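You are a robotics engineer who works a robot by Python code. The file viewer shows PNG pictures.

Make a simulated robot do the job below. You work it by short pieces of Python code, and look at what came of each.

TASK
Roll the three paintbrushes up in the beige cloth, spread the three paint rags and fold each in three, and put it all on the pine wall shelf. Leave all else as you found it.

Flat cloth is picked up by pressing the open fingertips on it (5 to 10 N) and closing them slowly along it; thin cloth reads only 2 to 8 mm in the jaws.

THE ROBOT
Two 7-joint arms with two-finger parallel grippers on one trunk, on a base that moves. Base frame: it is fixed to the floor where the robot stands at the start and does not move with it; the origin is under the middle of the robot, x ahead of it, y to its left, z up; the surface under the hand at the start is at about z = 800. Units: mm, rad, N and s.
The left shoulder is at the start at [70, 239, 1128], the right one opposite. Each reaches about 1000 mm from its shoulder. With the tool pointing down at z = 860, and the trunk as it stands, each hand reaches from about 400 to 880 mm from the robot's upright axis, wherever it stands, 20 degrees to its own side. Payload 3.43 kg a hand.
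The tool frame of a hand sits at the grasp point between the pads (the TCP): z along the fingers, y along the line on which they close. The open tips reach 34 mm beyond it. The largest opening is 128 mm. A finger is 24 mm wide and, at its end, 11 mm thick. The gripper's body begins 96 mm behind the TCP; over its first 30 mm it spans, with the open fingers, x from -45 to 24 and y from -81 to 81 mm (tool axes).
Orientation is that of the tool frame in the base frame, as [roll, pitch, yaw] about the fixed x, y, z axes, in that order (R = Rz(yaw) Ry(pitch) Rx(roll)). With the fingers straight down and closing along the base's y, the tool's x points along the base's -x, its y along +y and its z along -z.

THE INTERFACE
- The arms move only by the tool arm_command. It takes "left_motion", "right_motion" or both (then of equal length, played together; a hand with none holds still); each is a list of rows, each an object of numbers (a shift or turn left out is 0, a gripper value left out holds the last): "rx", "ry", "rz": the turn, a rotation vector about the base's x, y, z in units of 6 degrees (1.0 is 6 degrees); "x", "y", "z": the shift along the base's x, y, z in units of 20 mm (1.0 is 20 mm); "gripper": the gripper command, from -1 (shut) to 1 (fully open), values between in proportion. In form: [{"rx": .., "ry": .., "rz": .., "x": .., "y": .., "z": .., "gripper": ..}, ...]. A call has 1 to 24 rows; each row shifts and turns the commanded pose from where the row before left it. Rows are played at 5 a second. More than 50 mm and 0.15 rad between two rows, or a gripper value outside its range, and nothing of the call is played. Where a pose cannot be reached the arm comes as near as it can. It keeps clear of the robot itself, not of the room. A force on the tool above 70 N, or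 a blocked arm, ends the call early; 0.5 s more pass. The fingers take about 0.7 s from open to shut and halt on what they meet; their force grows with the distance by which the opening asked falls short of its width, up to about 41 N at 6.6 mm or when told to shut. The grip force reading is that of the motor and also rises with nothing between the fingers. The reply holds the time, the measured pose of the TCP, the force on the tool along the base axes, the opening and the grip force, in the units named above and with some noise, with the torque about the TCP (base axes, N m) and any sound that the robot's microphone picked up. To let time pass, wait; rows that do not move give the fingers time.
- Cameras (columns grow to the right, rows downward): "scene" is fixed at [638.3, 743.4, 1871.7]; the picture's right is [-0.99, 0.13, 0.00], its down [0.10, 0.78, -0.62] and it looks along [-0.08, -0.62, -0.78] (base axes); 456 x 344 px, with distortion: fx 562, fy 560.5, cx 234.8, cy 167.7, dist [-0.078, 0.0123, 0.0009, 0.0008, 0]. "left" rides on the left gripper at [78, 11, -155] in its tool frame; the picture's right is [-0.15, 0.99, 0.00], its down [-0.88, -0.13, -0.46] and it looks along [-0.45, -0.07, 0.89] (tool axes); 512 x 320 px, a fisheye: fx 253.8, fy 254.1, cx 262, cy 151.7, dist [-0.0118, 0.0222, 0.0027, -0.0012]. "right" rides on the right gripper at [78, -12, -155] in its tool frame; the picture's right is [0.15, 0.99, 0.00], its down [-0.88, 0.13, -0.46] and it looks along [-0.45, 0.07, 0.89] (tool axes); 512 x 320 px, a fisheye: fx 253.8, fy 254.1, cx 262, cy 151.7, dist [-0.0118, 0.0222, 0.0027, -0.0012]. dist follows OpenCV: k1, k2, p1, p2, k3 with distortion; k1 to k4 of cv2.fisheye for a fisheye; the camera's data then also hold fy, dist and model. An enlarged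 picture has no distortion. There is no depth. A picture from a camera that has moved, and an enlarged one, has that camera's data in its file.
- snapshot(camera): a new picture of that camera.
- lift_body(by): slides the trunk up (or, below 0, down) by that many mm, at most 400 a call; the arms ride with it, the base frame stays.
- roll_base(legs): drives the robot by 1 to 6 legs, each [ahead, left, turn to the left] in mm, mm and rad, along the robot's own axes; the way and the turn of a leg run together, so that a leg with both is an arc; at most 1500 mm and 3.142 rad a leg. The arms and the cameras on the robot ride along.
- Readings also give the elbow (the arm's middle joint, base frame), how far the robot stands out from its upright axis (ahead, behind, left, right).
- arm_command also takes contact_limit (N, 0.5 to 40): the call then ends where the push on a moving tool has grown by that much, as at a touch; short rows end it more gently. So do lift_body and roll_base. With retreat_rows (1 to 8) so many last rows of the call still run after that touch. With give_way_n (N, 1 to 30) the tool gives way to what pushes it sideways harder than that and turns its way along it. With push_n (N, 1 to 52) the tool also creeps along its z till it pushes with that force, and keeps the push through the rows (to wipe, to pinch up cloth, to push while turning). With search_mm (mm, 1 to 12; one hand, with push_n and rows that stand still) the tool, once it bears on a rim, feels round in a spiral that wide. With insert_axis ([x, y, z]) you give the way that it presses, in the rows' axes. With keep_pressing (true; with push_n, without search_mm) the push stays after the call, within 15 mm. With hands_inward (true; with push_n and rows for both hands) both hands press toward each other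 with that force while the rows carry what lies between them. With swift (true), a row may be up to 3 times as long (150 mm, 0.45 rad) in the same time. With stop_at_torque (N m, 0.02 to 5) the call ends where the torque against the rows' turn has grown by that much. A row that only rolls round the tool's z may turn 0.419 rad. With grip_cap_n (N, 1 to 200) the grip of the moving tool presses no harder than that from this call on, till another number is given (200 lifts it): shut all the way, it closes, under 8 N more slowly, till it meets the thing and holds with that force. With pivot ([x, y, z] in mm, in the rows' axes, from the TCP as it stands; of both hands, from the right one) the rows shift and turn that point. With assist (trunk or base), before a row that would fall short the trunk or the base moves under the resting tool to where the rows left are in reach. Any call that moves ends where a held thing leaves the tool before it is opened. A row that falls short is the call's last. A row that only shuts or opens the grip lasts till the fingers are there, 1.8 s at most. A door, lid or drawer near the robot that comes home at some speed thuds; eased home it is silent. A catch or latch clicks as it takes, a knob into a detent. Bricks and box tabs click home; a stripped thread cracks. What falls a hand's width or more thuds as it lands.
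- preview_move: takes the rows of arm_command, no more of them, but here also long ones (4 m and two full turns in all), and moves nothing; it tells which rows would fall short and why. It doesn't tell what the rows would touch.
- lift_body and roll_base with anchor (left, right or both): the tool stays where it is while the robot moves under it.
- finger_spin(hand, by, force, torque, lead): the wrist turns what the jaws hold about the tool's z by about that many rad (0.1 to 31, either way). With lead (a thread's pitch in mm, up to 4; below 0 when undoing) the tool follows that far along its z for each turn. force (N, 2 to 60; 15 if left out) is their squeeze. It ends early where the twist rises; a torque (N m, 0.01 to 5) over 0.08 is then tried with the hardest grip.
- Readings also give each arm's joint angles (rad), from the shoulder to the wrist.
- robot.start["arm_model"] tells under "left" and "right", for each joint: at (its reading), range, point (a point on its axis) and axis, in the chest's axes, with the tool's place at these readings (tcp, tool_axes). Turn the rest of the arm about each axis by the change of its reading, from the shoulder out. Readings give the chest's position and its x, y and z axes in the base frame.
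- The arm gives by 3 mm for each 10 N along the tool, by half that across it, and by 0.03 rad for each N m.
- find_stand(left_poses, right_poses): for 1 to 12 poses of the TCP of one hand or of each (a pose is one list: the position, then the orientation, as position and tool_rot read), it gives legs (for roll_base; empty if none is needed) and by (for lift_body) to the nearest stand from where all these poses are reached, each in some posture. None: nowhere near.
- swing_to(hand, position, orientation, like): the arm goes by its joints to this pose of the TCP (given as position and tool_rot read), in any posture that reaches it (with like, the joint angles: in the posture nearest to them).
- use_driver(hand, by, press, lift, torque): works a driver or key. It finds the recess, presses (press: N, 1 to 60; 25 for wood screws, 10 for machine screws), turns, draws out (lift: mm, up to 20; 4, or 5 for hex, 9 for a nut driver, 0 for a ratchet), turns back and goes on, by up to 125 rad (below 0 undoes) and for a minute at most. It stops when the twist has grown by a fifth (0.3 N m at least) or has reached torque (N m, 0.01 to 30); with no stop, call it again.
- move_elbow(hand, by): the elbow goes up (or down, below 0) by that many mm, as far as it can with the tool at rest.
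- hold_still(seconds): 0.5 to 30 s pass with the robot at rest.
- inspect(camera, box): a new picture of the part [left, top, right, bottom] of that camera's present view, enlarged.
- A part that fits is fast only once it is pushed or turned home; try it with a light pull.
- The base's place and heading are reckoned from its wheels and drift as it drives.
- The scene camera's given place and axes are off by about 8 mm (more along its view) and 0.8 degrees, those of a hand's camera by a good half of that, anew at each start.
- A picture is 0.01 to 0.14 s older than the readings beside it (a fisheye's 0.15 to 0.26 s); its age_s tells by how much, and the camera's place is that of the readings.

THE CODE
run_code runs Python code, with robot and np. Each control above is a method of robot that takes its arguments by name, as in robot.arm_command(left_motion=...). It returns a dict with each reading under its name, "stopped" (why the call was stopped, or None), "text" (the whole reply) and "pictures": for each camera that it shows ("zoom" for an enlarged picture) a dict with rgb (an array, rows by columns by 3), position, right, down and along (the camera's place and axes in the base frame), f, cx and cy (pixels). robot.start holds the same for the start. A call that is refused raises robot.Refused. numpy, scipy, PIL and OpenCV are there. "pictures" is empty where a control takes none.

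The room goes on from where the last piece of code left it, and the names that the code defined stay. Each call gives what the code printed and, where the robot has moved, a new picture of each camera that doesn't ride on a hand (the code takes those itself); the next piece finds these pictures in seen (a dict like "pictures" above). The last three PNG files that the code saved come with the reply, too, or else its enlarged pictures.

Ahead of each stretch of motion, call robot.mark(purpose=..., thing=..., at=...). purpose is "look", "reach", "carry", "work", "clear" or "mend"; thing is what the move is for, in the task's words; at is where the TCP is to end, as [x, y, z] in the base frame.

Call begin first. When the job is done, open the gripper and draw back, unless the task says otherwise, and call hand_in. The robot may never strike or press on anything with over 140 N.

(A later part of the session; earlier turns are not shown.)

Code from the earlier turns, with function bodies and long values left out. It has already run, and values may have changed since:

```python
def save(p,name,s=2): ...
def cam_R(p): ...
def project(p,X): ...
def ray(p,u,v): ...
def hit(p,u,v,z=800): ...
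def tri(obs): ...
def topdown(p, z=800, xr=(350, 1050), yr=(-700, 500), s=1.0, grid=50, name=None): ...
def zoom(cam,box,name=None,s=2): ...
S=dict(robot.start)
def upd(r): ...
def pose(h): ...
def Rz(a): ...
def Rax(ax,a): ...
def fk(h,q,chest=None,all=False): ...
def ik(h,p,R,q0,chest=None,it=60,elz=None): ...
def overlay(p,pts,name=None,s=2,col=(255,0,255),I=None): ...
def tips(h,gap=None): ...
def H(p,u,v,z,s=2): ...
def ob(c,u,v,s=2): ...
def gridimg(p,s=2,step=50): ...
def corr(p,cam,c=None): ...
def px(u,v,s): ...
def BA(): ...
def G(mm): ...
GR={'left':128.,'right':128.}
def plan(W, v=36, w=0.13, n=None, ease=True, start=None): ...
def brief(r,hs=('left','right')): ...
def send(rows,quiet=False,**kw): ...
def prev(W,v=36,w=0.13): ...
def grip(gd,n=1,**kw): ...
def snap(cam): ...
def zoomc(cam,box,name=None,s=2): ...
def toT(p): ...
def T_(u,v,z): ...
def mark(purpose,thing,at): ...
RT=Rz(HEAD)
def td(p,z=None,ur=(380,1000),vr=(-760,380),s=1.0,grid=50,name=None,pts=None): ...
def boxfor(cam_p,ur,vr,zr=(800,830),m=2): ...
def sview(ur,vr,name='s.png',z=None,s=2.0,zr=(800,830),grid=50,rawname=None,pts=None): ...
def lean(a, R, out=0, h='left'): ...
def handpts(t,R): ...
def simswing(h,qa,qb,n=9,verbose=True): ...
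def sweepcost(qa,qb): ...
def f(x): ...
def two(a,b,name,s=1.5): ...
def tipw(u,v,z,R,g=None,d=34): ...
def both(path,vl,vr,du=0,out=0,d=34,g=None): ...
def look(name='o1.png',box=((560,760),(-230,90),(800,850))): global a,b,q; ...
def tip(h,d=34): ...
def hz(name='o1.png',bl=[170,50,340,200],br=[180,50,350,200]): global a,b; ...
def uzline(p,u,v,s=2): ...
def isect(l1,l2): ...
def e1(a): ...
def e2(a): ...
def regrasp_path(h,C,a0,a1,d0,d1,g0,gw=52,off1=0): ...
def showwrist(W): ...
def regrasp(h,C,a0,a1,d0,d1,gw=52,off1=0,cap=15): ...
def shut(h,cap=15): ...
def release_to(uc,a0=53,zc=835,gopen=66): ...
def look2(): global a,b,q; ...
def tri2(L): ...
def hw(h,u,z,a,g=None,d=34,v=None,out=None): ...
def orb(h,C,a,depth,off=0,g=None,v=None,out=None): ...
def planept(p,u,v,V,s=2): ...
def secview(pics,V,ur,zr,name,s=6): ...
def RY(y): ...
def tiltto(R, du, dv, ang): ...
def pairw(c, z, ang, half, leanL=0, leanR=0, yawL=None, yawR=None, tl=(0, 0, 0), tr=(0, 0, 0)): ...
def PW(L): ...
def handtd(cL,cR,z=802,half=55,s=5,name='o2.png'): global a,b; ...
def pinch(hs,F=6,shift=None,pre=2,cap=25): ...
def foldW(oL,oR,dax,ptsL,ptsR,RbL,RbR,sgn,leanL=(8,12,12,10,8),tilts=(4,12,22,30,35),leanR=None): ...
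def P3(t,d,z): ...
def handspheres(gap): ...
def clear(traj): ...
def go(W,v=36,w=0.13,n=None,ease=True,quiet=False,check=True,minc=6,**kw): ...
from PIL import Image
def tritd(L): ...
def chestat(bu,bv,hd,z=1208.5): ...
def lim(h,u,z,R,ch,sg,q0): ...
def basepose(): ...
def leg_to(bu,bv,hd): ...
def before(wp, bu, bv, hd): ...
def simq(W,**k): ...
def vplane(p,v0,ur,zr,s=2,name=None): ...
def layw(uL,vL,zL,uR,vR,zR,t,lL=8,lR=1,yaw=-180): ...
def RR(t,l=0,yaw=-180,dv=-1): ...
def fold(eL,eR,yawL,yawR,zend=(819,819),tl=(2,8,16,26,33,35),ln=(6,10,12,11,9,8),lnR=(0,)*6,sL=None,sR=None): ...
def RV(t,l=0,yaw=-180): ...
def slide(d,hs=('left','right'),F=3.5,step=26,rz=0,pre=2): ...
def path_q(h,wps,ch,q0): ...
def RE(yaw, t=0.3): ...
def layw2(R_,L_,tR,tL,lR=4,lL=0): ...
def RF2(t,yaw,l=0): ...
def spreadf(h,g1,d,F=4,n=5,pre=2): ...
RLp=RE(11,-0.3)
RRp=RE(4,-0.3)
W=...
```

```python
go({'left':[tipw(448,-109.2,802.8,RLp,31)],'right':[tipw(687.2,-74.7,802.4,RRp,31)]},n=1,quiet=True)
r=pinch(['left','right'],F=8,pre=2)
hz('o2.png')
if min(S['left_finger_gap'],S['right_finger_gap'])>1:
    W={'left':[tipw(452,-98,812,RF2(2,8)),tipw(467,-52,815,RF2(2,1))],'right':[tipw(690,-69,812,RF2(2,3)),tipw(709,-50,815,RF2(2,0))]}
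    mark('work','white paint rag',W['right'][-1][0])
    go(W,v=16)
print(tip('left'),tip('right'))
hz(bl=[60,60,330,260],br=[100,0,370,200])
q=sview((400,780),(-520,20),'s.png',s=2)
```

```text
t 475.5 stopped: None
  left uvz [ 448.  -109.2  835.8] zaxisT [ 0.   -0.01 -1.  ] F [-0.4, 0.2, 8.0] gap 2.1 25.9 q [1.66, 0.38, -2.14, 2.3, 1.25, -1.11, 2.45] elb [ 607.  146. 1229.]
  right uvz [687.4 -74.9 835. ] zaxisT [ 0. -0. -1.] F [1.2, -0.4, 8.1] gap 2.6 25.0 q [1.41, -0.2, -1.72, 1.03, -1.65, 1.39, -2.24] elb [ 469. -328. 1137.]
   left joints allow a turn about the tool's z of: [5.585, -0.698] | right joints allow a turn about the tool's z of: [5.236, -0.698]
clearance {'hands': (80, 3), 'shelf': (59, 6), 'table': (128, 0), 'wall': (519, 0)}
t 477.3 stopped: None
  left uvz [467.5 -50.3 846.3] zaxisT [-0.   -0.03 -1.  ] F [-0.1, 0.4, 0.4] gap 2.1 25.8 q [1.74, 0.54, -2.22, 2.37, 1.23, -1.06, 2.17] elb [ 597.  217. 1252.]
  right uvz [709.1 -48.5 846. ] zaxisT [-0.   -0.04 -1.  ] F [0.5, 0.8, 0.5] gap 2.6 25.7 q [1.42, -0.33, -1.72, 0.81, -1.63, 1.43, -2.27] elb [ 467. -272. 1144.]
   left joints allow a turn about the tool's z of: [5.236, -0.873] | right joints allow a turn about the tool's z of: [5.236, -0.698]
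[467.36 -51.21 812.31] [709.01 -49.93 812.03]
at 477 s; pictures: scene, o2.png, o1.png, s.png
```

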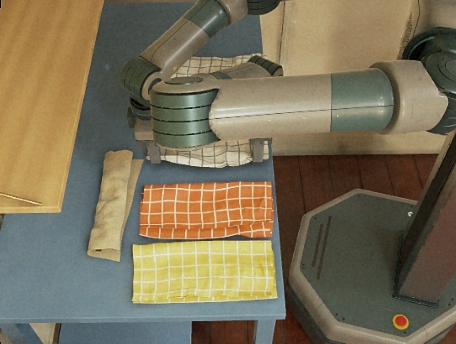

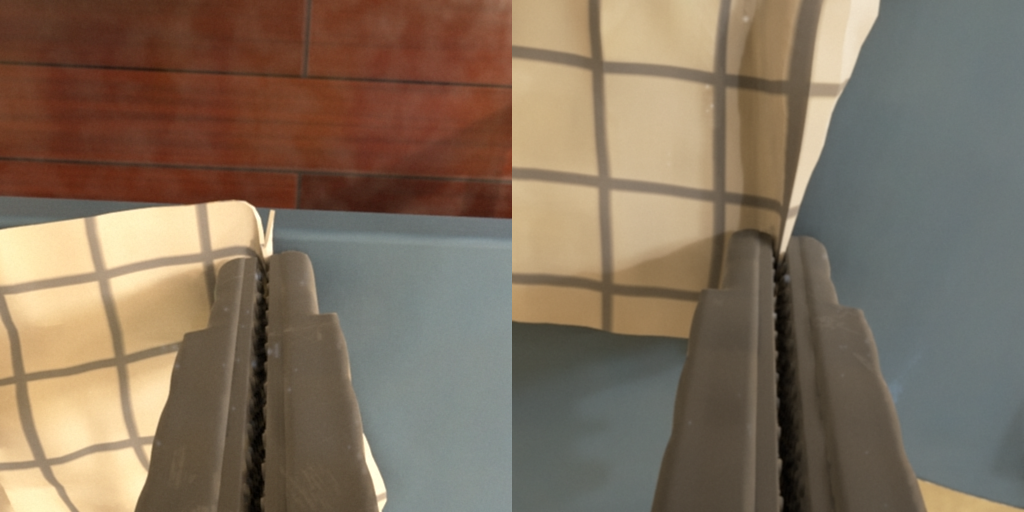

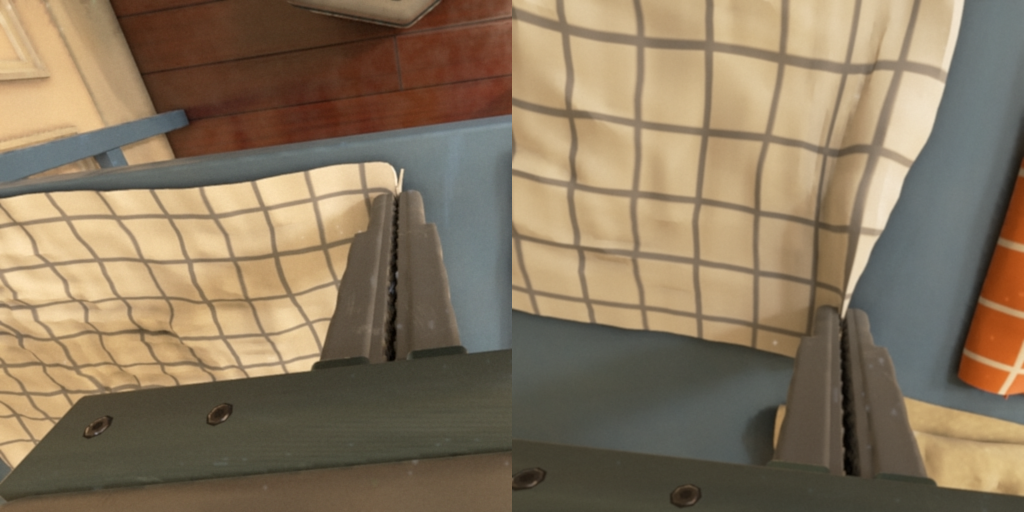

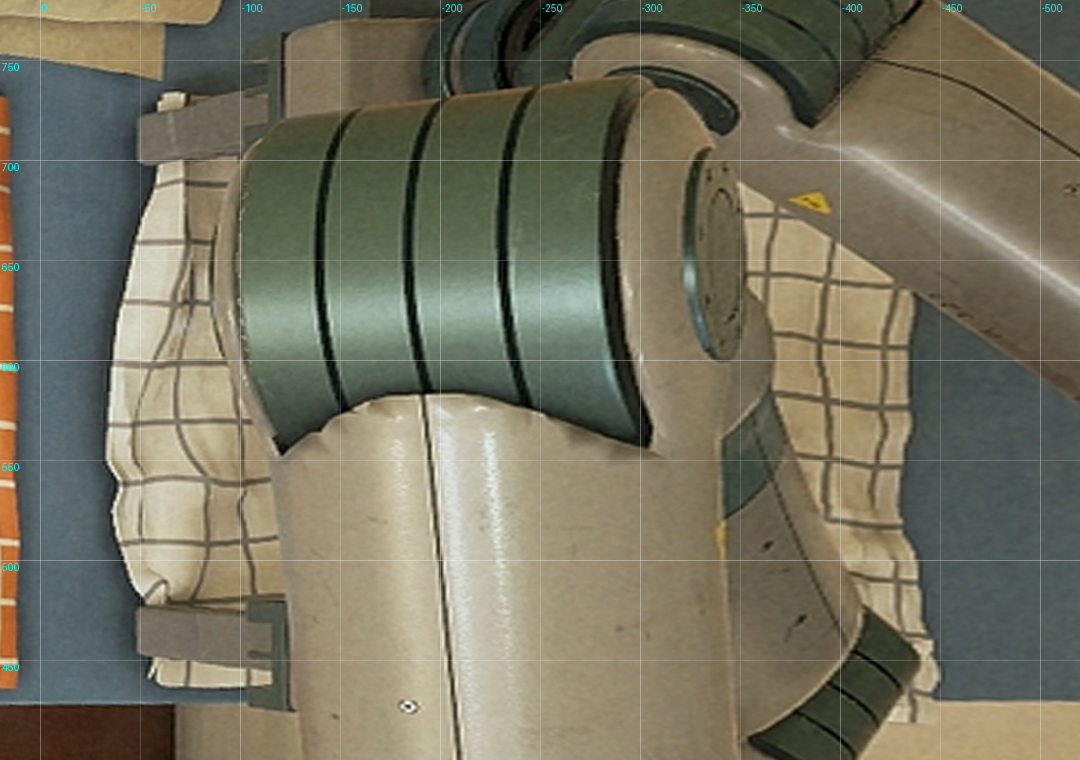

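```python
a=snap('left'); b=snap('right')
I1=td(b,803,(560,780),(-480,-20),2.3,20); I2=td(a,803,(390,560),(-480,-20),2.3,20)
Image.fromarray(np.vstack([np.array(I1),np.array(I2)])).save('o2.png')
```

```text
at 477 s; pictures: o2.png
```

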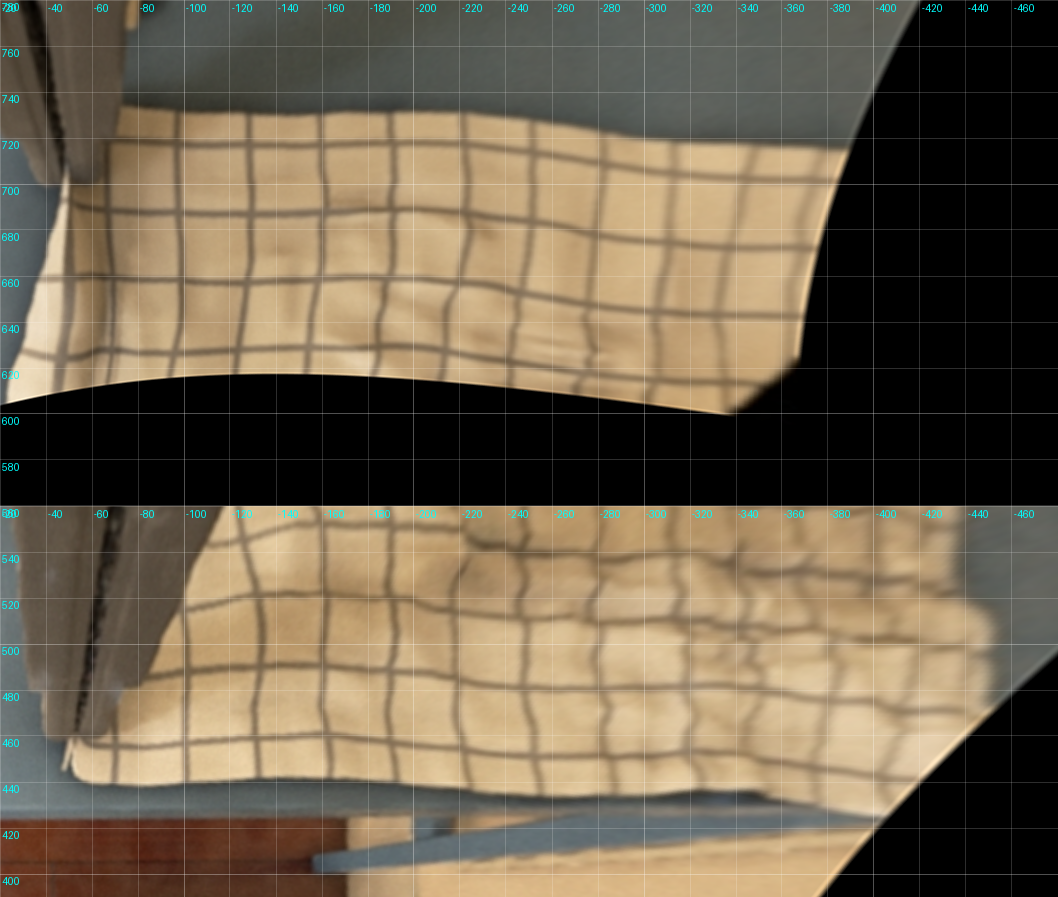

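```python
W=fold((461,-267),(702,-266),-2,-2,zend=(818,818),tl=(2,8,16,25,31,33),ln=(0,)*6,lnR=(1,2,2,1,0,0)); simq(W)
mark('work','white paint rag',W['right'][-1][0])
go(W,v=22,w=0.1)
print(tip('left'),tip('right'))
q=sview((400,780),(-520,20),'s.png',s=2)
hz(bl=[130,60,400,260],br=[140,0,410,200])
```

```text
{'hands': (74, 5), 'shelf': (58, 0), 'table': (86, 11), 'wall': (237, 11)} 11 {'left': {'err': np.float64(0.0), 'elv': (np.float64(-133.0), np.float64(219.0)), 'elzmin': np.float64(1223.0), 'q': [1.66, -0.33, -2.16, 1.37, 1.96, -1.55, 1.8]}, 'right': {'err': np.float64(0.0), 'elv': (np.float64(-548.0), np.float64(-266.0)), 'elzmin': np.float64(1081.0), 'q': [1.24, 0.36, -1.4, 1.16, -1.35, 1.22, -2.71]}}
clearance {'hands': (74, 6), 'shelf': (58, 0), 'table': (86, 16), 'wall': (237, 16)}
t 481.9 stopped: None
  left uvz [ 460.  -285.6  845.9] zaxisT [ 0.02  0.54 -0.84] F [0.1, 0.1, 4.2] gap 1.8 24.9 q [1.59, -0.28, -2.06, 1.4, 1.85, -1.64, 1.86] elb [ 527. -119. 1199.]
  right uvz [ 701.5 -284.5  847.4] zaxisT [ 0.02  0.55 -0.84] F [-0.6, 0.1, 1.4] gap 2.6 25.9 q [1.25, 0.36, -1.4, 1.19, -1.36, 1.22, -2.69] elb [ 388. -553. 1082.]
   left joints allow a turn about the tool's z of: [4.887, -1.222] | right joints allow a turn about the tool's z of: [6.283, -0.175]
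[ 460.68 -267.22  817.32] [ 702.05 -265.94  818.92]
at 482 s; pictures: scene, s.png, o1.png
```

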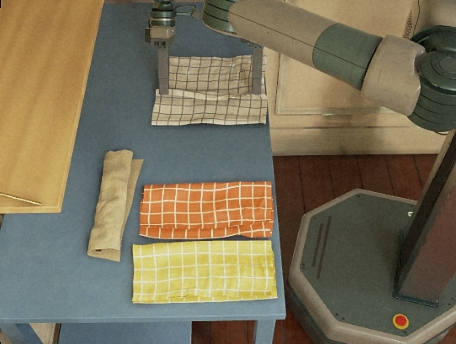

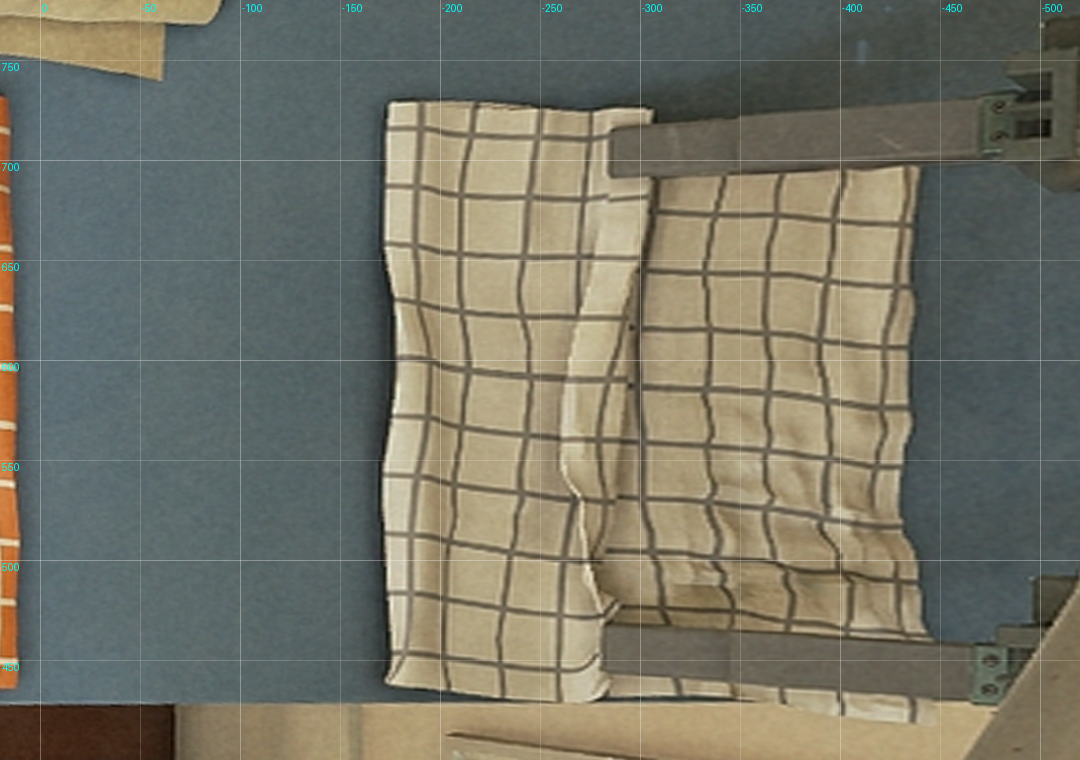

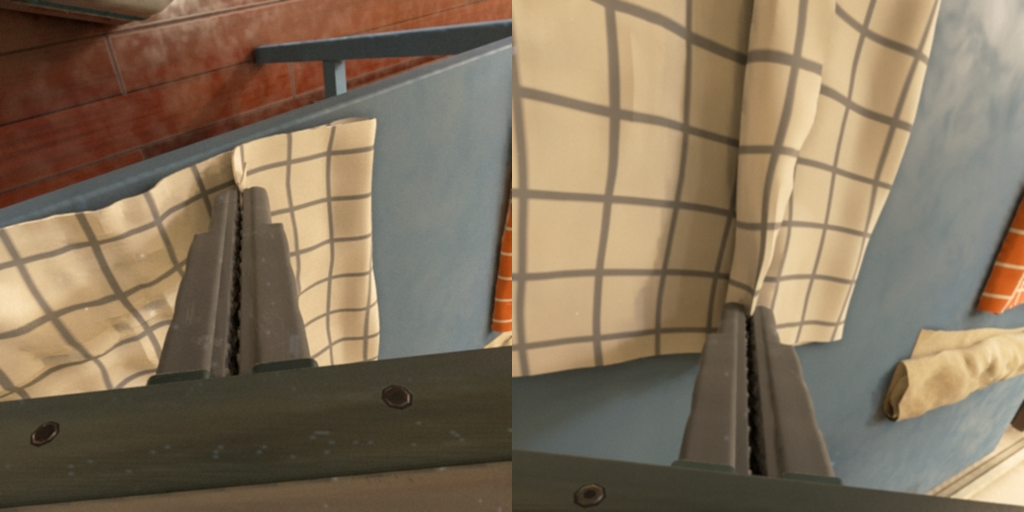

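```python
def RB(t,l=0,yaw=-2): return RF2(-t,yaw,l)
W={'left':[tipw(462,-267,823,RB(25),30),tipw(468,-262,820,RB(5),44),tipw(470,-266,812,RB(0),44),tipw(469,-303,809,RB(0),18),tipw(465,-322,828,RB(0),20),tipw(452,-400,836,RB(0,0,0),28),tipw(448,-428,830,RB(0,0,3),31)],
   'right':[tipw(701,-266,824,RB(25),30),tipw(692,-261,821,RB(5),44),tipw(690,-265,813,RB(0),44),tipw(689,-303,809,RB(0),18),tipw(690,-322,828,RB(0),20),tipw(692,-395,836,RB(0),28),tipw(692,-421,830,RB(0),31)]}
simq(W)
mark('work','white paint rag',W['right'][-1][0])
go(W,v=15,w=0.1,grip_cap_n=200)
print(tip('left'),tip('right'))
q=sview((400,780),(-520,-100),'s.png',s=2.4)
handtd((455,-425),(690,-418),half=45,s=6)
```

```text
{'hands': (60, 6), 'shelf': (71, 1), 'table': (86, 0), 'wall': (199, 11)} 11 {'left': {'err': np.float64(0.0), 'elv': (np.float64(-120.0), np.float64(11.0)), 'elzmin': np.float64(1197.0), 'q': [1.58, -0.26, -1.89, 1.4, 1.64, -1.26, 1.98]}, 'right': {'err': np.float64(0.0), 'elv': (np.float64(-572.0), np.float64(-491.0)), 'elzmin': np.float64(1080.0), 'q': [1.46, 0.4, -1.67, 1.25, -1.62, 1.4, -2.54]}}
clearance {'hands': (60, 7), 'shelf': (71, 1), 'table': (86, 0), 'wall': (199, 19)}
t 486.3 stopped: None
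  left uvz [ 447.7 -427.6  864.3] zaxisT [-0.  0. -1.] F [0.0, 0.7, 1.0] gap 32.0 0.1 q [1.59, -0.26, -1.88, 1.42, 1.64, -1.26, 1.99] elb [ 530. -113. 1204.]
  right uvz [ 691.4 -420.7  863.5] zaxisT [ 0.  0. -1.] F [1.4, 1.3, 0.5] gap 29.4 0.0 q [1.46, 0.41, -1.66, 1.28, -1.64, 1.41, -2.52] elb [ 392. -576. 1158.]
   left joints allow a turn about the tool's z of: [4.887, -1.047] | right joints allow a turn about the tool's z of: [5.585, -0.349]
[ 447.53 -427.61  830.3 ] [ 691.54 -420.64  829.5 ]
at 486 s; pictures: scene, s.png, o2.png
```

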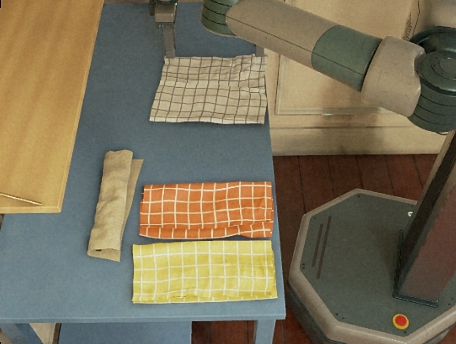

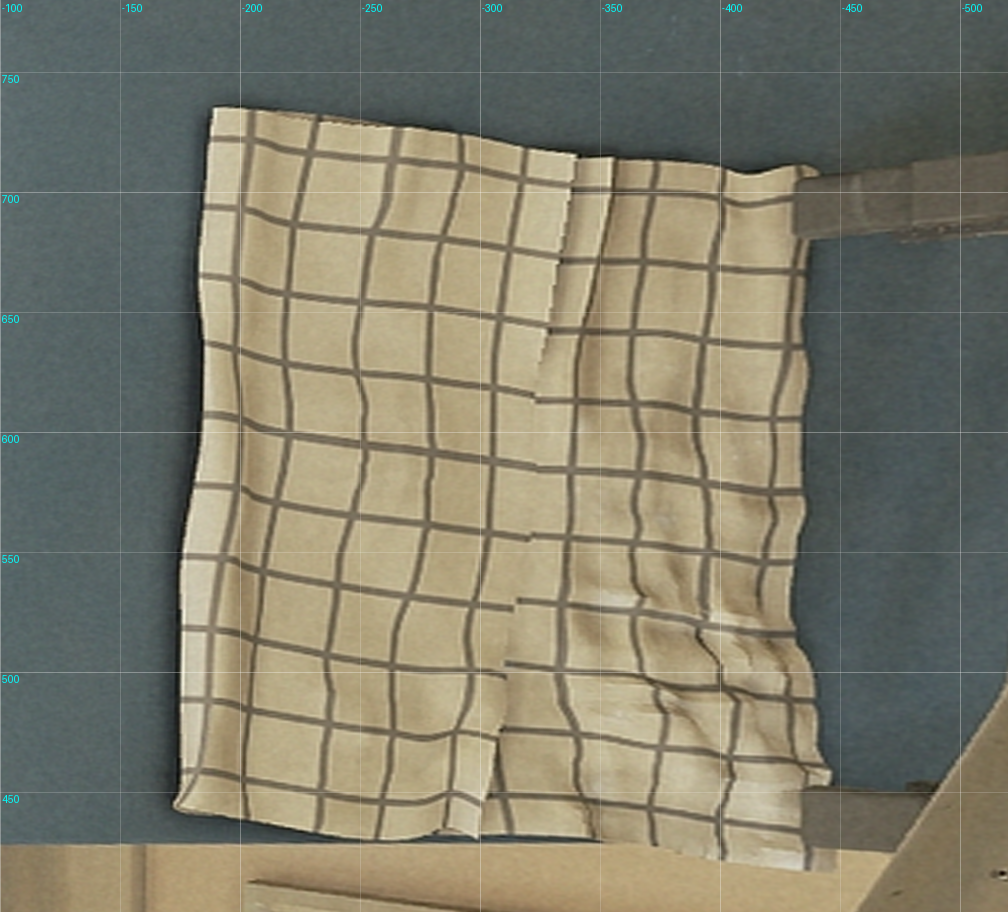

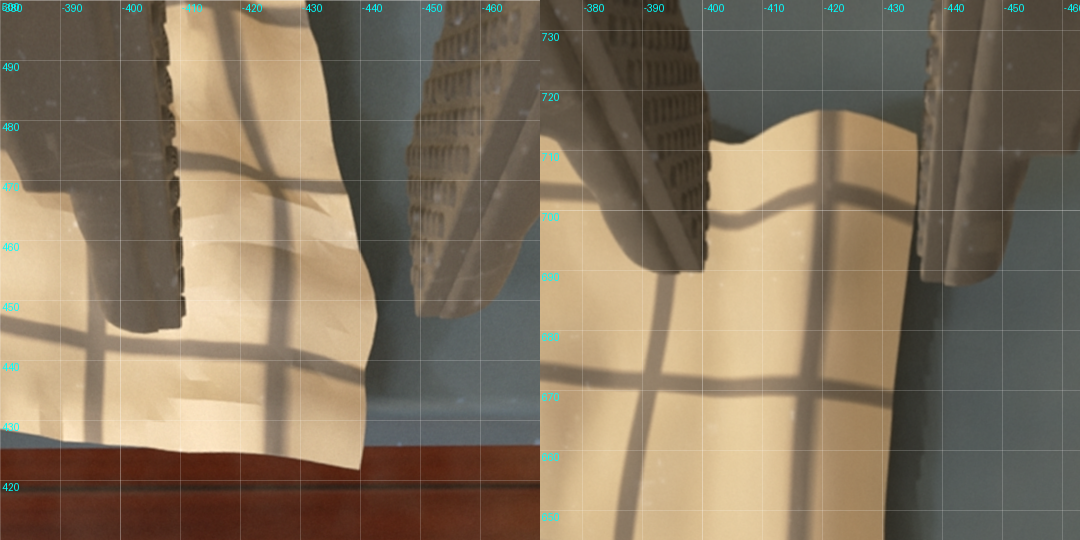

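```python
RLp=RE(0); RRp=RE(-5)
W={'left':[tipw(448,-427,818,RLp,31),tipw(448,-427,803.2,RLp,31)],'right':[tipw(692,-419,818,RRp,31),tipw(692,-419,803.2,RRp,31)]}
mark('reach','white paint rag',W['right'][-1][0])
go(W,v=12,quiet=True)
hz('o2.png')
r=pinch(['left','right'],F=8,pre=2)
print(tip('left'),tip('right'))
hz()
q=sview((400,780),(-520,-100),'s.png',s=2.4)
```

```text
t 490.2 stopped: None
  left uvz [ 448.  -427.5  835.7] zaxisT [ 0.    0.01 -1.  ] F [1.1, 0.4, 8.0] gap 2.1 25.4 q [1.54, -0.27, -1.91, 1.38, 1.6, -1.25, 1.94] elb [ 526. -119. 1183.]
  right uvz [ 692.8 -418.1  834.7] zaxisT [ 0.    0.02 -1.  ] F [-0.2, 2.4, 8.6] gap 2.6 25.8 q [1.42, 0.4, -1.66, 1.23, -1.65, 1.37, -2.5] elb [ 393. -569. 1140.]
   left joints allow a turn about the tool's z of: [4.887, -1.047] | right joints allow a turn about the tool's z of: [5.585, -0.349]
[ 448.13 -427.12  801.7 ] [ 692.8 -417.6  800.7]
at 490 s; pictures: scene, o2.png, o1.png, s.png
```

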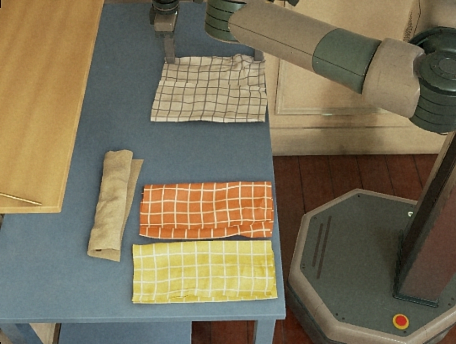

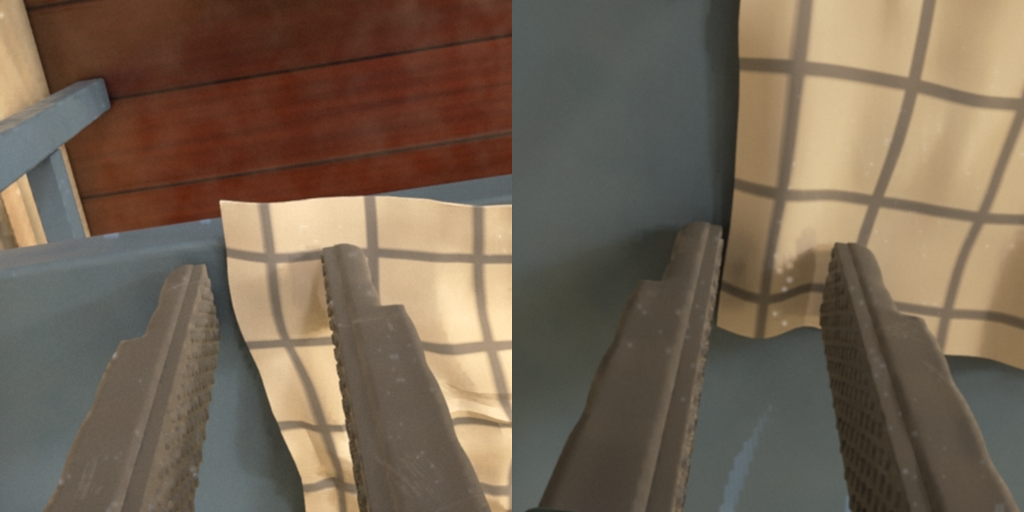

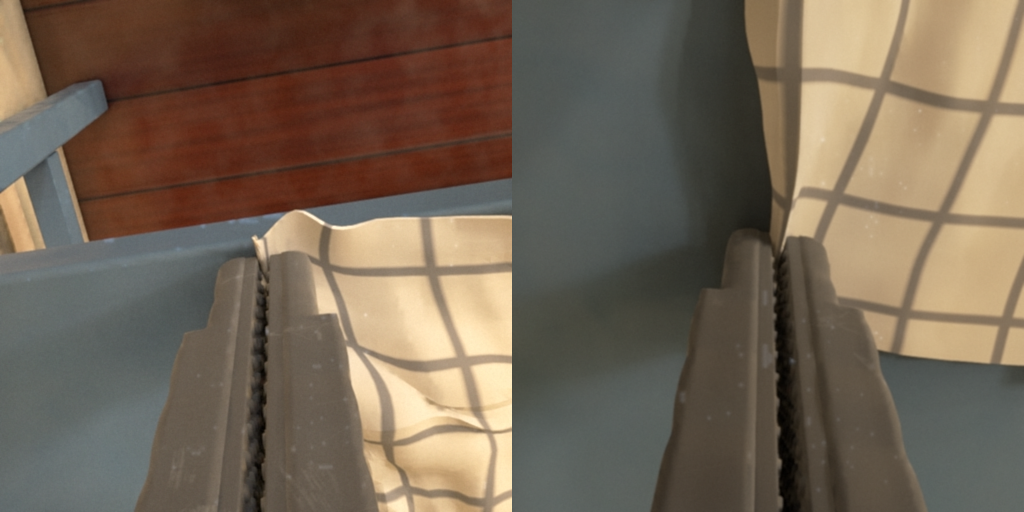

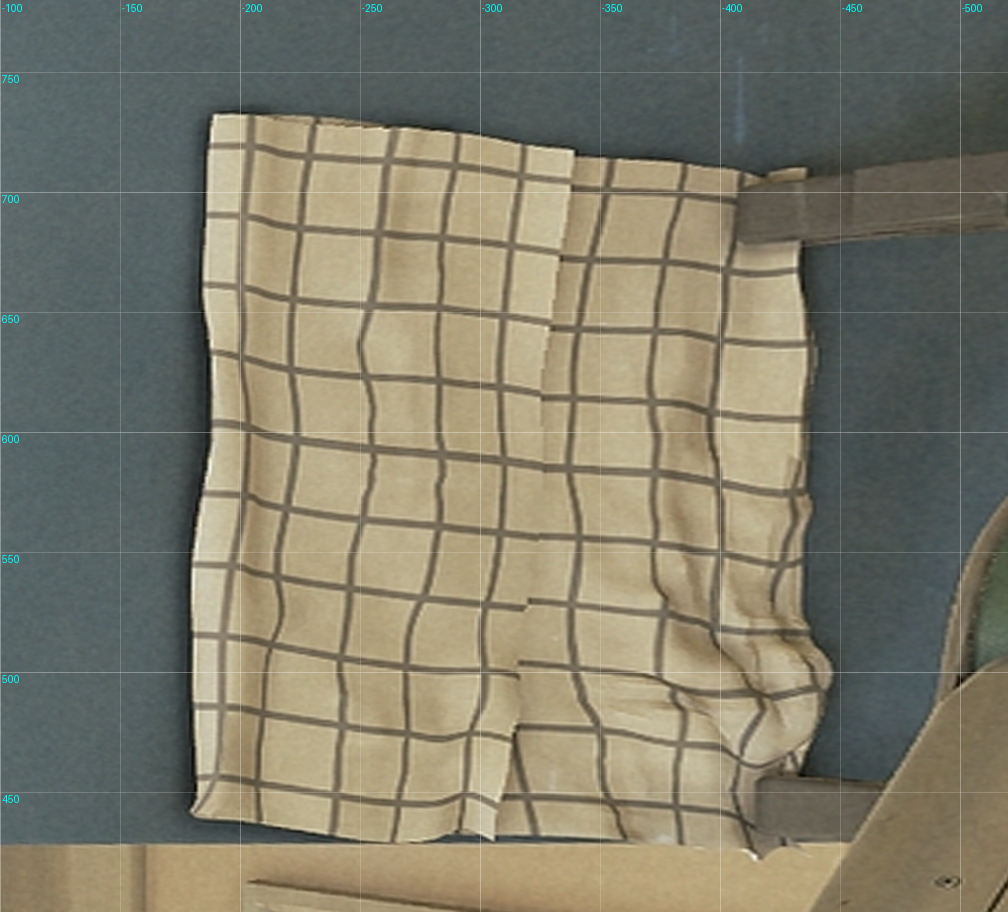

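```python
W=fold((461,-217),(710,-239),-3,-4,zend=(822,822),tl=(3,9,17,26,32,34),ln=(0,)*6,lnR=(1,2,2,1,0,0),sL=(448,-432),sR=(692,-421)); simq(W)
mark('work','white paint rag',W['right'][-1][0])
go(W,v=22,w=0.1)
print(tip('left'),tip('right'))
hz(bl=[130,60,400,260],br=[140,0,410,200])
I1=td(zoomc('left',[150,60,450,260]),806,(410,560),(-380,-130),3.5,10); I2=td(zoomc('right',[140,0,440,200]),806,(590,760),(-380,-130),3.5,10)
Image.fromarray(np.vstack([np.array(I2),np.array(I1)])).save('o2.png')
```

```text
{'hands': (78, 3), 'shelf': (44, 10), 'table': (87, 11), 'wall': (198, 0)} 11 {'left': {'err': np.float64(0.0), 'elv': (np.float64(-119.0), np.float64(236.0)), 'elzmin': np.float64(1139.0), 'q': [1.42, 0.59, -1.93, 2.28, 0.86, -0.8, 2.15]}, 'right': {'err': np.float64(0.0), 'elv': (np.float64(-566.0), np.float64(-286.0)), 'elzmin': np.float64(1138.0), 'q': [1.44, -0.3, -1.92, 0.73, -1.8, 1.72, -2.29]}}
clearance {'hands': (78, 4), 'shelf': (44, 15), 'table': (87, 16), 'wall': (198, 0)}
t 494.7 stopped: None
  left uvz [ 462.5 -198.1  847.7] zaxisT [-0.03 -0.56 -0.83] F [0.6, 0.4, -2.7] gap 1.8 24.1 q [1.39, 0.6, -1.9, 2.29, 0.85, -0.83, 2.14] elb [ 588.  239. 1130.]
  right uvz [ 711.7 -221.7  846.1] zaxisT [-0.05 -0.56 -0.83] F [0.5, 2.3, 0.9] gap 2.6 25.4 q [1.44, -0.29, -1.93, 0.78, -1.81, 1.73, -2.26] elb [ 469. -293. 1144.]
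   left joints allow a turn about the tool's z of: [6.109, -1.92] | right joints allow a turn about the tool's z of: [5.411, -0.698]
[ 461.33 -217.17  819.57] [ 709.88 -240.73  818.02]
at 495 s; pictures: scene, o1.png, o2.png
```

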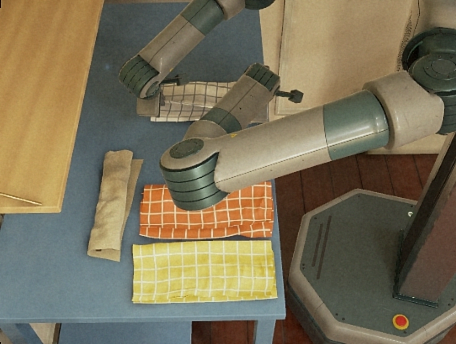

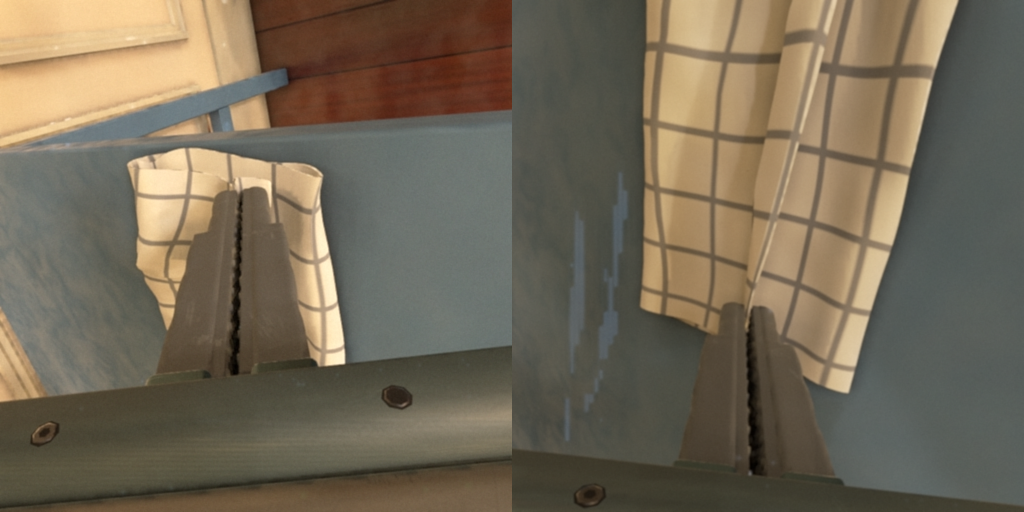

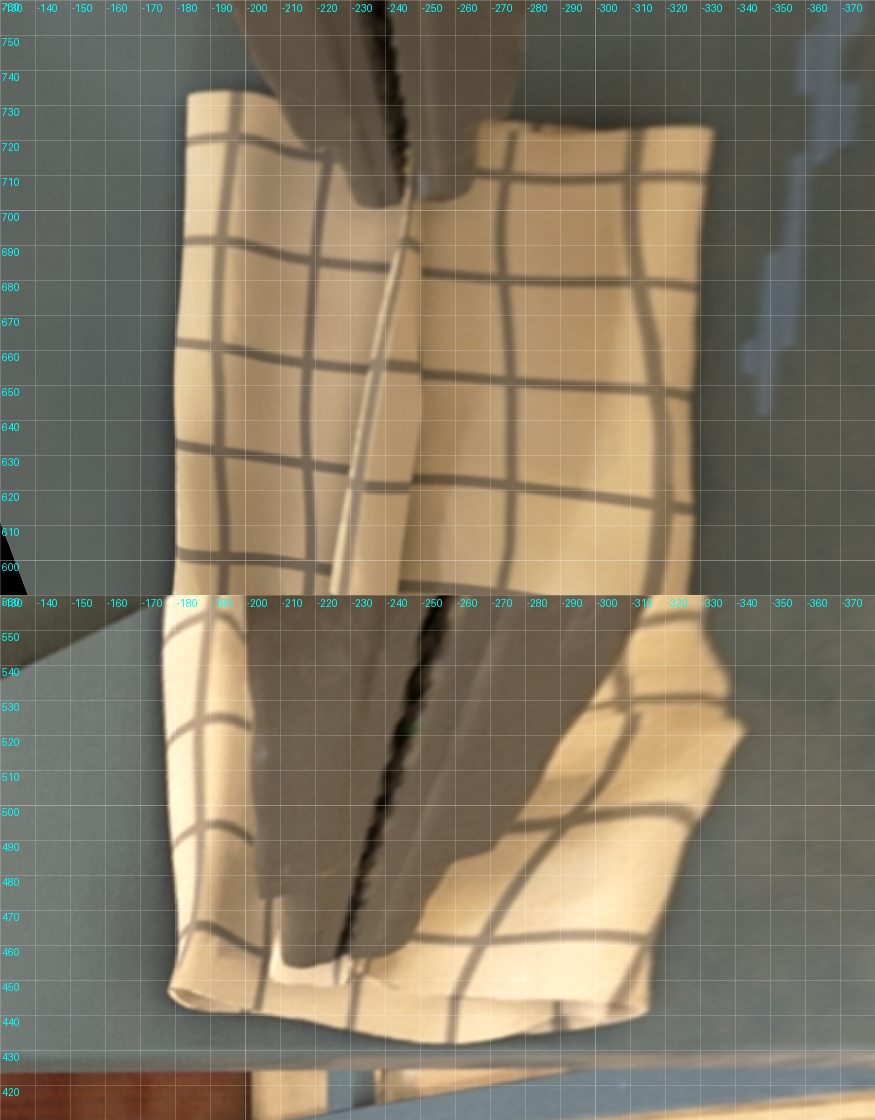

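```python
W={'left':[tipw(459,-211,823,RF2(33,-3),0),tipw(459,-211,828,RF2(24,-3),30),tipw(466,-216,825,RF2(5,-3),44),tipw(467,-212,816,RF2(0,-3),44),tipw(467,-180,812,RF2(0,-3),18),tipw(467,-170,845,RF2(0,-3),24)],
   'right':[tipw(711,-227,822,RF2(33,-4),0),tipw(709,-227,827,RF2(24,-4),30),tipw(700,-232,824,RF2(5,-4),44),tipw(699,-228,815,RF2(0,-4),44),tipw(700,-196,811,RF2(0,-4),18),tipw(700,-186,845,RF2(0,-4),24)]}
simq(W)
mark('work','white paint rag',W['right'][-1][0])
go(W,v=12,w=0.1,grip_cap_n=200)
print(tip('left'),tip('right'))
hz(bl=[100,60,370,260],br=[110,0,380,200])
I1=td(zoomc('left',[100,60,400,260]),806,(410,560),(-380,-130),3.5,10); I2=td(zoomc('right',[100,0,400,200]),806,(560,760),(-380,-130),3.5,10)
Image.fromarray(np.vstack([np.array(I2),np.array(I1)])).save('o2.png')
```

```text
{'hands': (73, 6), 'shelf': (46, 0), 'table': (82, 0), 'wall': (399, 6)} 9 {'left': {'err': np.float64(0.0), 'elv': (np.float64(75.0), np.float64(239.0)), 'elzmin': np.float64(1129.0), 'q': [1.67, 0.3, -1.97, 2.15, 1.45, -1.21, 2.08]}, 'right': {'err': np.float64(0.0), 'elv': (np.float64(-448.0), np.float64(-285.0)), 'elzmin': np.float64(1137.0), 'q': [1.46, 0.02, -1.64, 1.18, -1.65, 1.46, -2.19]}}
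clearance {'hands': (73, 8), 'shelf': (46, 0), 'table': (82, 0), 'wall': (399, 8)}
t 498.4 stopped: None
  left uvz [ 466.4 -170.7  878.7] zaxisT [-0.01 -0.   -1.  ] F [-0.2, 0.6, -0.1] gap 23.1 0.0 q [1.67, 0.3, -1.97, 2.16, 1.44, -1.21, 2.09] elb [ 606.  112. 1238.]
  right uvz [ 699.4 -186.3  879.1] zaxisT [-0.   -0.01 -1.  ] F [0.4, 0.8, 0.9] gap 24.7 0.2 q [1.46, 0.03, -1.65, 1.2, -1.66, 1.46, -2.16] elb [ 461. -425. 1159.]
   left joints allow a turn about the tool's z of: [5.061, -0.873] | right joints allow a turn about the tool's z of: [5.236, -0.698]
[ 466.25 -170.73  844.7 ] [ 699.34 -186.51  845.1 ]
at 498 s; pictures: scene, o1.png, o2.png
```

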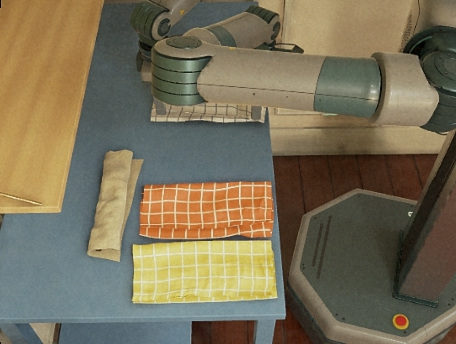

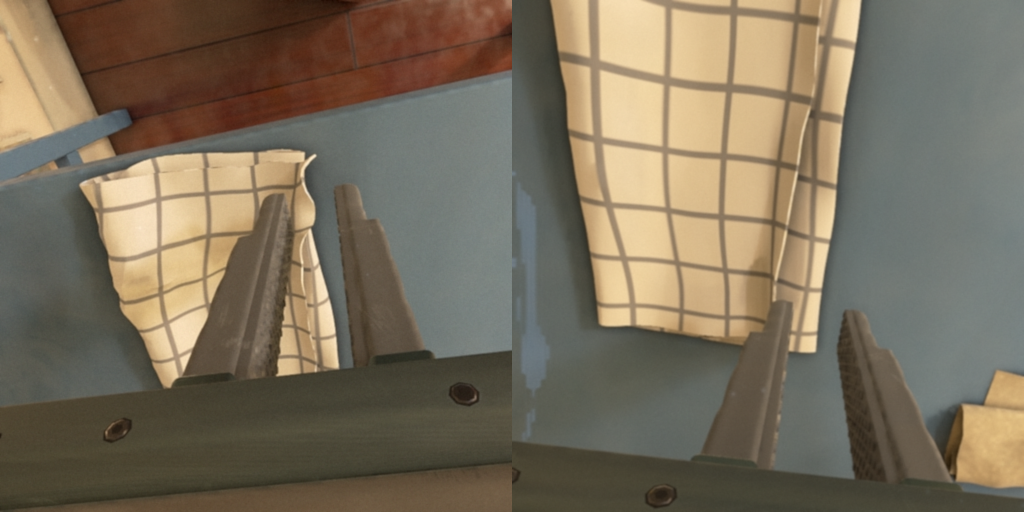

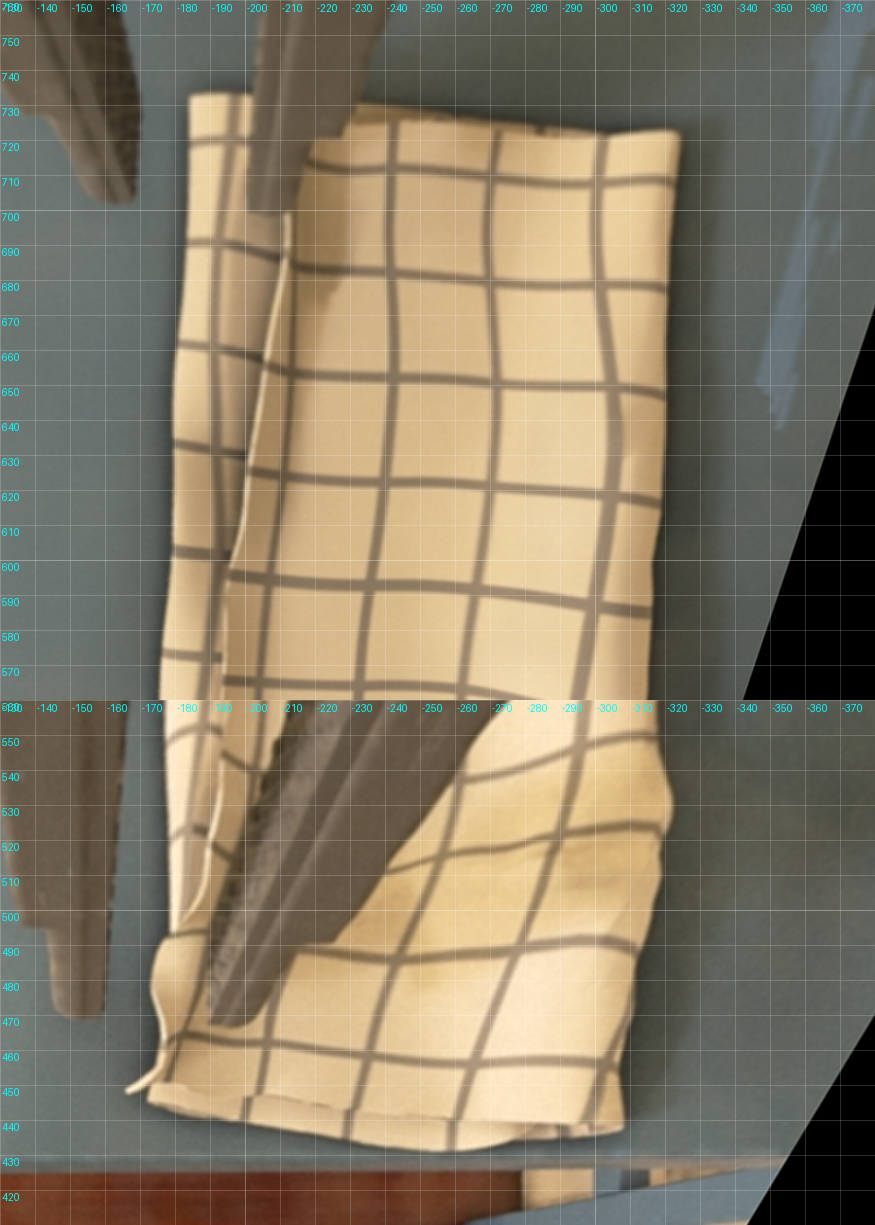

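```python
print(S['robot x, y, heading'],S['chest position'],S['trunk travel left (down, up)'])
def chestat(bu,bv,hd,z=1208.5):
    Rb=RT*Rz(hd); return (T_(bu,bv,z)+Rb.apply([5,0,0]),Rb.as_matrix())
qL=np.array([1.3,0.1,-1.3,1.2,1.2,-1.5,-0.4]); qR=np.array([1.5,0.3,-1.9,1.2,-1.5,1.2,-0.9])
for zc in (1290,1350):
    ch=chestat(105,-130,0,zc); print(zc)
    Lw=[tipw(700,-125,1230,lean(5,RY(-90))),tipw(845,-125,1205,lean(10,RY(-90))),tipw(955,-125,1092,lean(15,RY(-90))),tipw(700,140,1150,RY(-180)),tipw(700,140,802,lean(5,RY(-180))),tipw(700,-125,1230,lean(15,RY(-90))),tipw(1110,-125,1205,lean(50,RY(-90))),tipw(1005,-125,1092,lean(22,RY(-90)))]
    Rw=[tipw(700,-335,1230,lean(5,RY(-90))),tipw(845,-335,1205,lean(10,RY(-90))),tipw(955,-335,1092,lean(15,RY(-90))),tipw(500,-100,1150,RY(-180)),tipw(480,140,802,RY(-180)),tipw(700,-335,1230,lean(15,RY(-90))),tipw(1110,-335,1205,lean(50,RY(-90))),tipw(1005,-335,1092,lean(22,RY(-90)))]
    for x in path_q('left',Lw,ch,qL): print('  L',x)
    for x in path_q('right',Rw,ch,qR): print('  R',x)
p=snap('scene'); td(p,1085,(780,1200),(-450,350),1.4,50,'s.png');
```

```text
[38.5, -79.2, -0.396] [41.2, -83.3, 1209.1] [-688.0, 252.0]
1290
  L (np.float64(0.0), [596, 170, 1354], [1.69, 0.21, -1.16, 1.57, 1.6, -1.99, -0.2])
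  L (np.float64(0.0), [600, 123, 1356], [1.69, 0.1, -1.25, 1.09, 1.38, -1.83, -0.62])
  L (np.float64(0.0), [601, 52, 1308], [1.59, -0.06, -1.34, 0.6, 1.23, -1.51, -0.93])
  L (np.float64(0.0), [502, 389, 1307], [1.58, 0.78, -1.24, 1.76, 1.65, -1.91, -2.14])
  L (np.float64(0.0), [462, 392, 1140], [1.07, 0.79, -1.45, 1.74, 1.12, -1.35, -2.17])
  L (np.float64(0.0), [596, 178, 1344], [1.66, 0.23, -1.13, 1.73, 1.46, -1.99, -0.13])
  L (np.float64(1.8), [580, -25, 1340], [1.67, -0.25, -1.27, 0.15, 0.93, -0.91, -1.07])
  L (np.float64(0.0), [580, -31, 1323], [1.62, -0.26, -1.17, 0.12, 1.05, -1.31, -1.18])
  R (np.float64(0.0), [485, -612, 1462], [2.09, 0.68, -1.76, 1.75, -1.23, 1.6, -0.52])
  R (np.float64(0.0), [538, -548, 1435], [1.96, 0.51, -1.78, 1.31, -1.36, 1.52, -0.79])
  R (np.float64(0.0), [583, -486, 1359], [1.75, 0.35, -1.82, 0.94, -1.47, 1.31, -0.99])
  R (np.float64(0.0), [540, -423, 1511], [2.12, 0.2, -1.75, 2.11, -1.12, 1.26, 1.78])
  R (np.float64(16.5), [548, -181, 1187], [1.33, -0.38, -1.97, 1.39, -1.74, 1.23, 1.87])
  R (np.float64(0.0), [475, -632, 1449], [2.06, 0.74, -1.69, 1.92, -1.39, 1.55, -0.4])
  R (np.float64(0.0), [590, -460, 1356], [1.73, 0.29, -1.71, 0.77, -1.87, 0.87, -0.93])
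  R (np.float64(0.0), [592, -465, 1334], [1.68, 0.3, -1.69, 0.8, -1.62, 1.25, -1.05])
1350
  L (np.float64(0.0), [599, 176, 1367], [1.57, 0.22, -1.17, 1.64, 1.52, -1.96, -0.18])
  L (np.float64(0.0), [604, 133, 1372], [1.59, 0.13, -1.25, 1.16, 1.31, -1.79, -0.58])
  L (np.float64(0.0), [601, 57, 1330], [1.5, -0.05, -1.33, 0.63, 1.17, -1.46, -0.91])
  L (np.float64(0.0), [496, 396, 1337], [1.5, 0.8, -1.28, 1.81, 1.58, -1.82, -2.14])
  L (np.float64(0.0), [460, 379, 1173], [1.0, 0.75, -1.48, 1.64, 1.06, -1.25, -2.19])
  L (np.float64(0.0), [599, 180, 1348], [1.53, 0.23, -1.13, 1.8, 1.35, -1.99, -0.11])
  L (np.float64(0.0), [592, 5, 1358], [1.56, -0.18, -1.27, 0.33, 0.81, -0.91, -0.94])
  L (np.float64(0.0), [591, 3, 1335], [1.5, -0.18, -1.19, 0.32, 1.0, -1.29, -1.07])
  R (np.float64(0.0), [493, -619, 1495], [2.01, 0.7, -1.8, 1.83, -1.3, 1.51, -0.48])
  R (np.float64(0.0), [543, -557, 1467], [1.89, 0.53, -1.81, 1.37, -1.41, 1.43, -0.75])
  R (np.float64(0.0), [586, -489, 1387], [1.68, 0.36, -1.84, 0.95, -1.5, 1.23, -0.97])
  R (np.float64(0.0), [569, -417, 1515], [1.98, 0.19, -1.77, 2.16, -1.29, 1.26, 1.88])
  R (np.float64(17.3), [529, -182, 1193], [1.18, -0.38, -2.0, 1.28, -1.85, 1.22, 1.81])
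  R (np.float64(0.0), [478, -637, 1497], [2.04, 0.75, -1.8, 1.99, -1.47, 1.43, -0.35])
  R (np.float64(0.0), [592, -466, 1393], [1.68, 0.3, -1.8, 0.81, -1.9, 0.77, -0.83])
  R (np.float64(0.0), [593, -466, 1369], [1.62, 0.3, -1.77, 0.81, -1.6, 1.14, -1.02])
at 498 s; pictures: s.png
```

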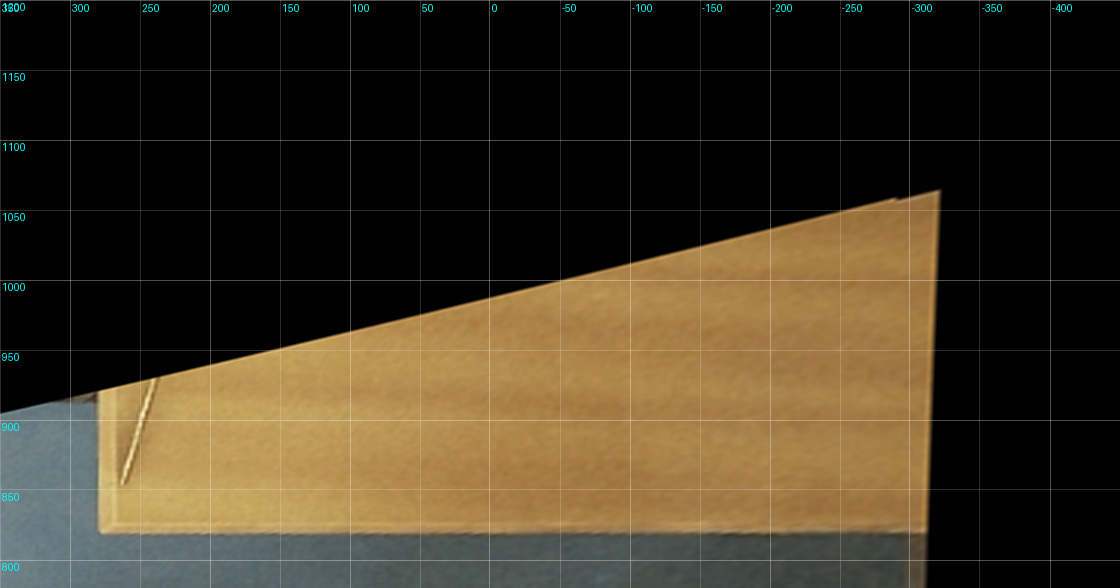

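```python
RLp=RF2(2,-2); RRp=RF2(2,-3)
W={'left':[tipw(476,-195,838,RLp,50),tipw(478,-199,822,RLp,50),tipw(478,-199.5,805,RLp,50)],'right':[tipw(692,-203,838,RRp,51),tipw(690,-206,822,RRp,51),tipw(690,-206.5,805,RRp,51)]}
mark('reach','white paint rag',W['right'][-1][0])
go(W,v=14)
hz(bl=[130,60,400,260],br=[140,0,410,200])
```

```text
clearance {'hands': (53, 4), 'shelf': (72, 0), 'table': (130, 6), 'wall': (424, 5)}
t 500.1 stopped: None
  left uvz [ 478.1 -198.   839.2] zaxisT [-0.   -0.04 -1.  ] F [-0.2, 0.7, 1.2] gap 50.2 0.0 q [1.6, 0.26, -2.0, 2.06, 1.37, -1.16, 2.09] elb [ 606.   94. 1208.]
  right uvz [ 690.2 -204.9  839.4] zaxisT [-0.   -0.03 -1.  ] F [0.7, 0.9, 1.1] gap 50.7 0.1 q [1.42, 0.05, -1.69, 1.22, -1.7, 1.43, -2.19] elb [ 455. -436. 1139.]
   left joints allow a turn about the tool's z of: [5.061, -1.047] | right joints allow a turn about the tool's z of: [5.236, -0.698]
at 500 s; pictures: scene, o1.png
```

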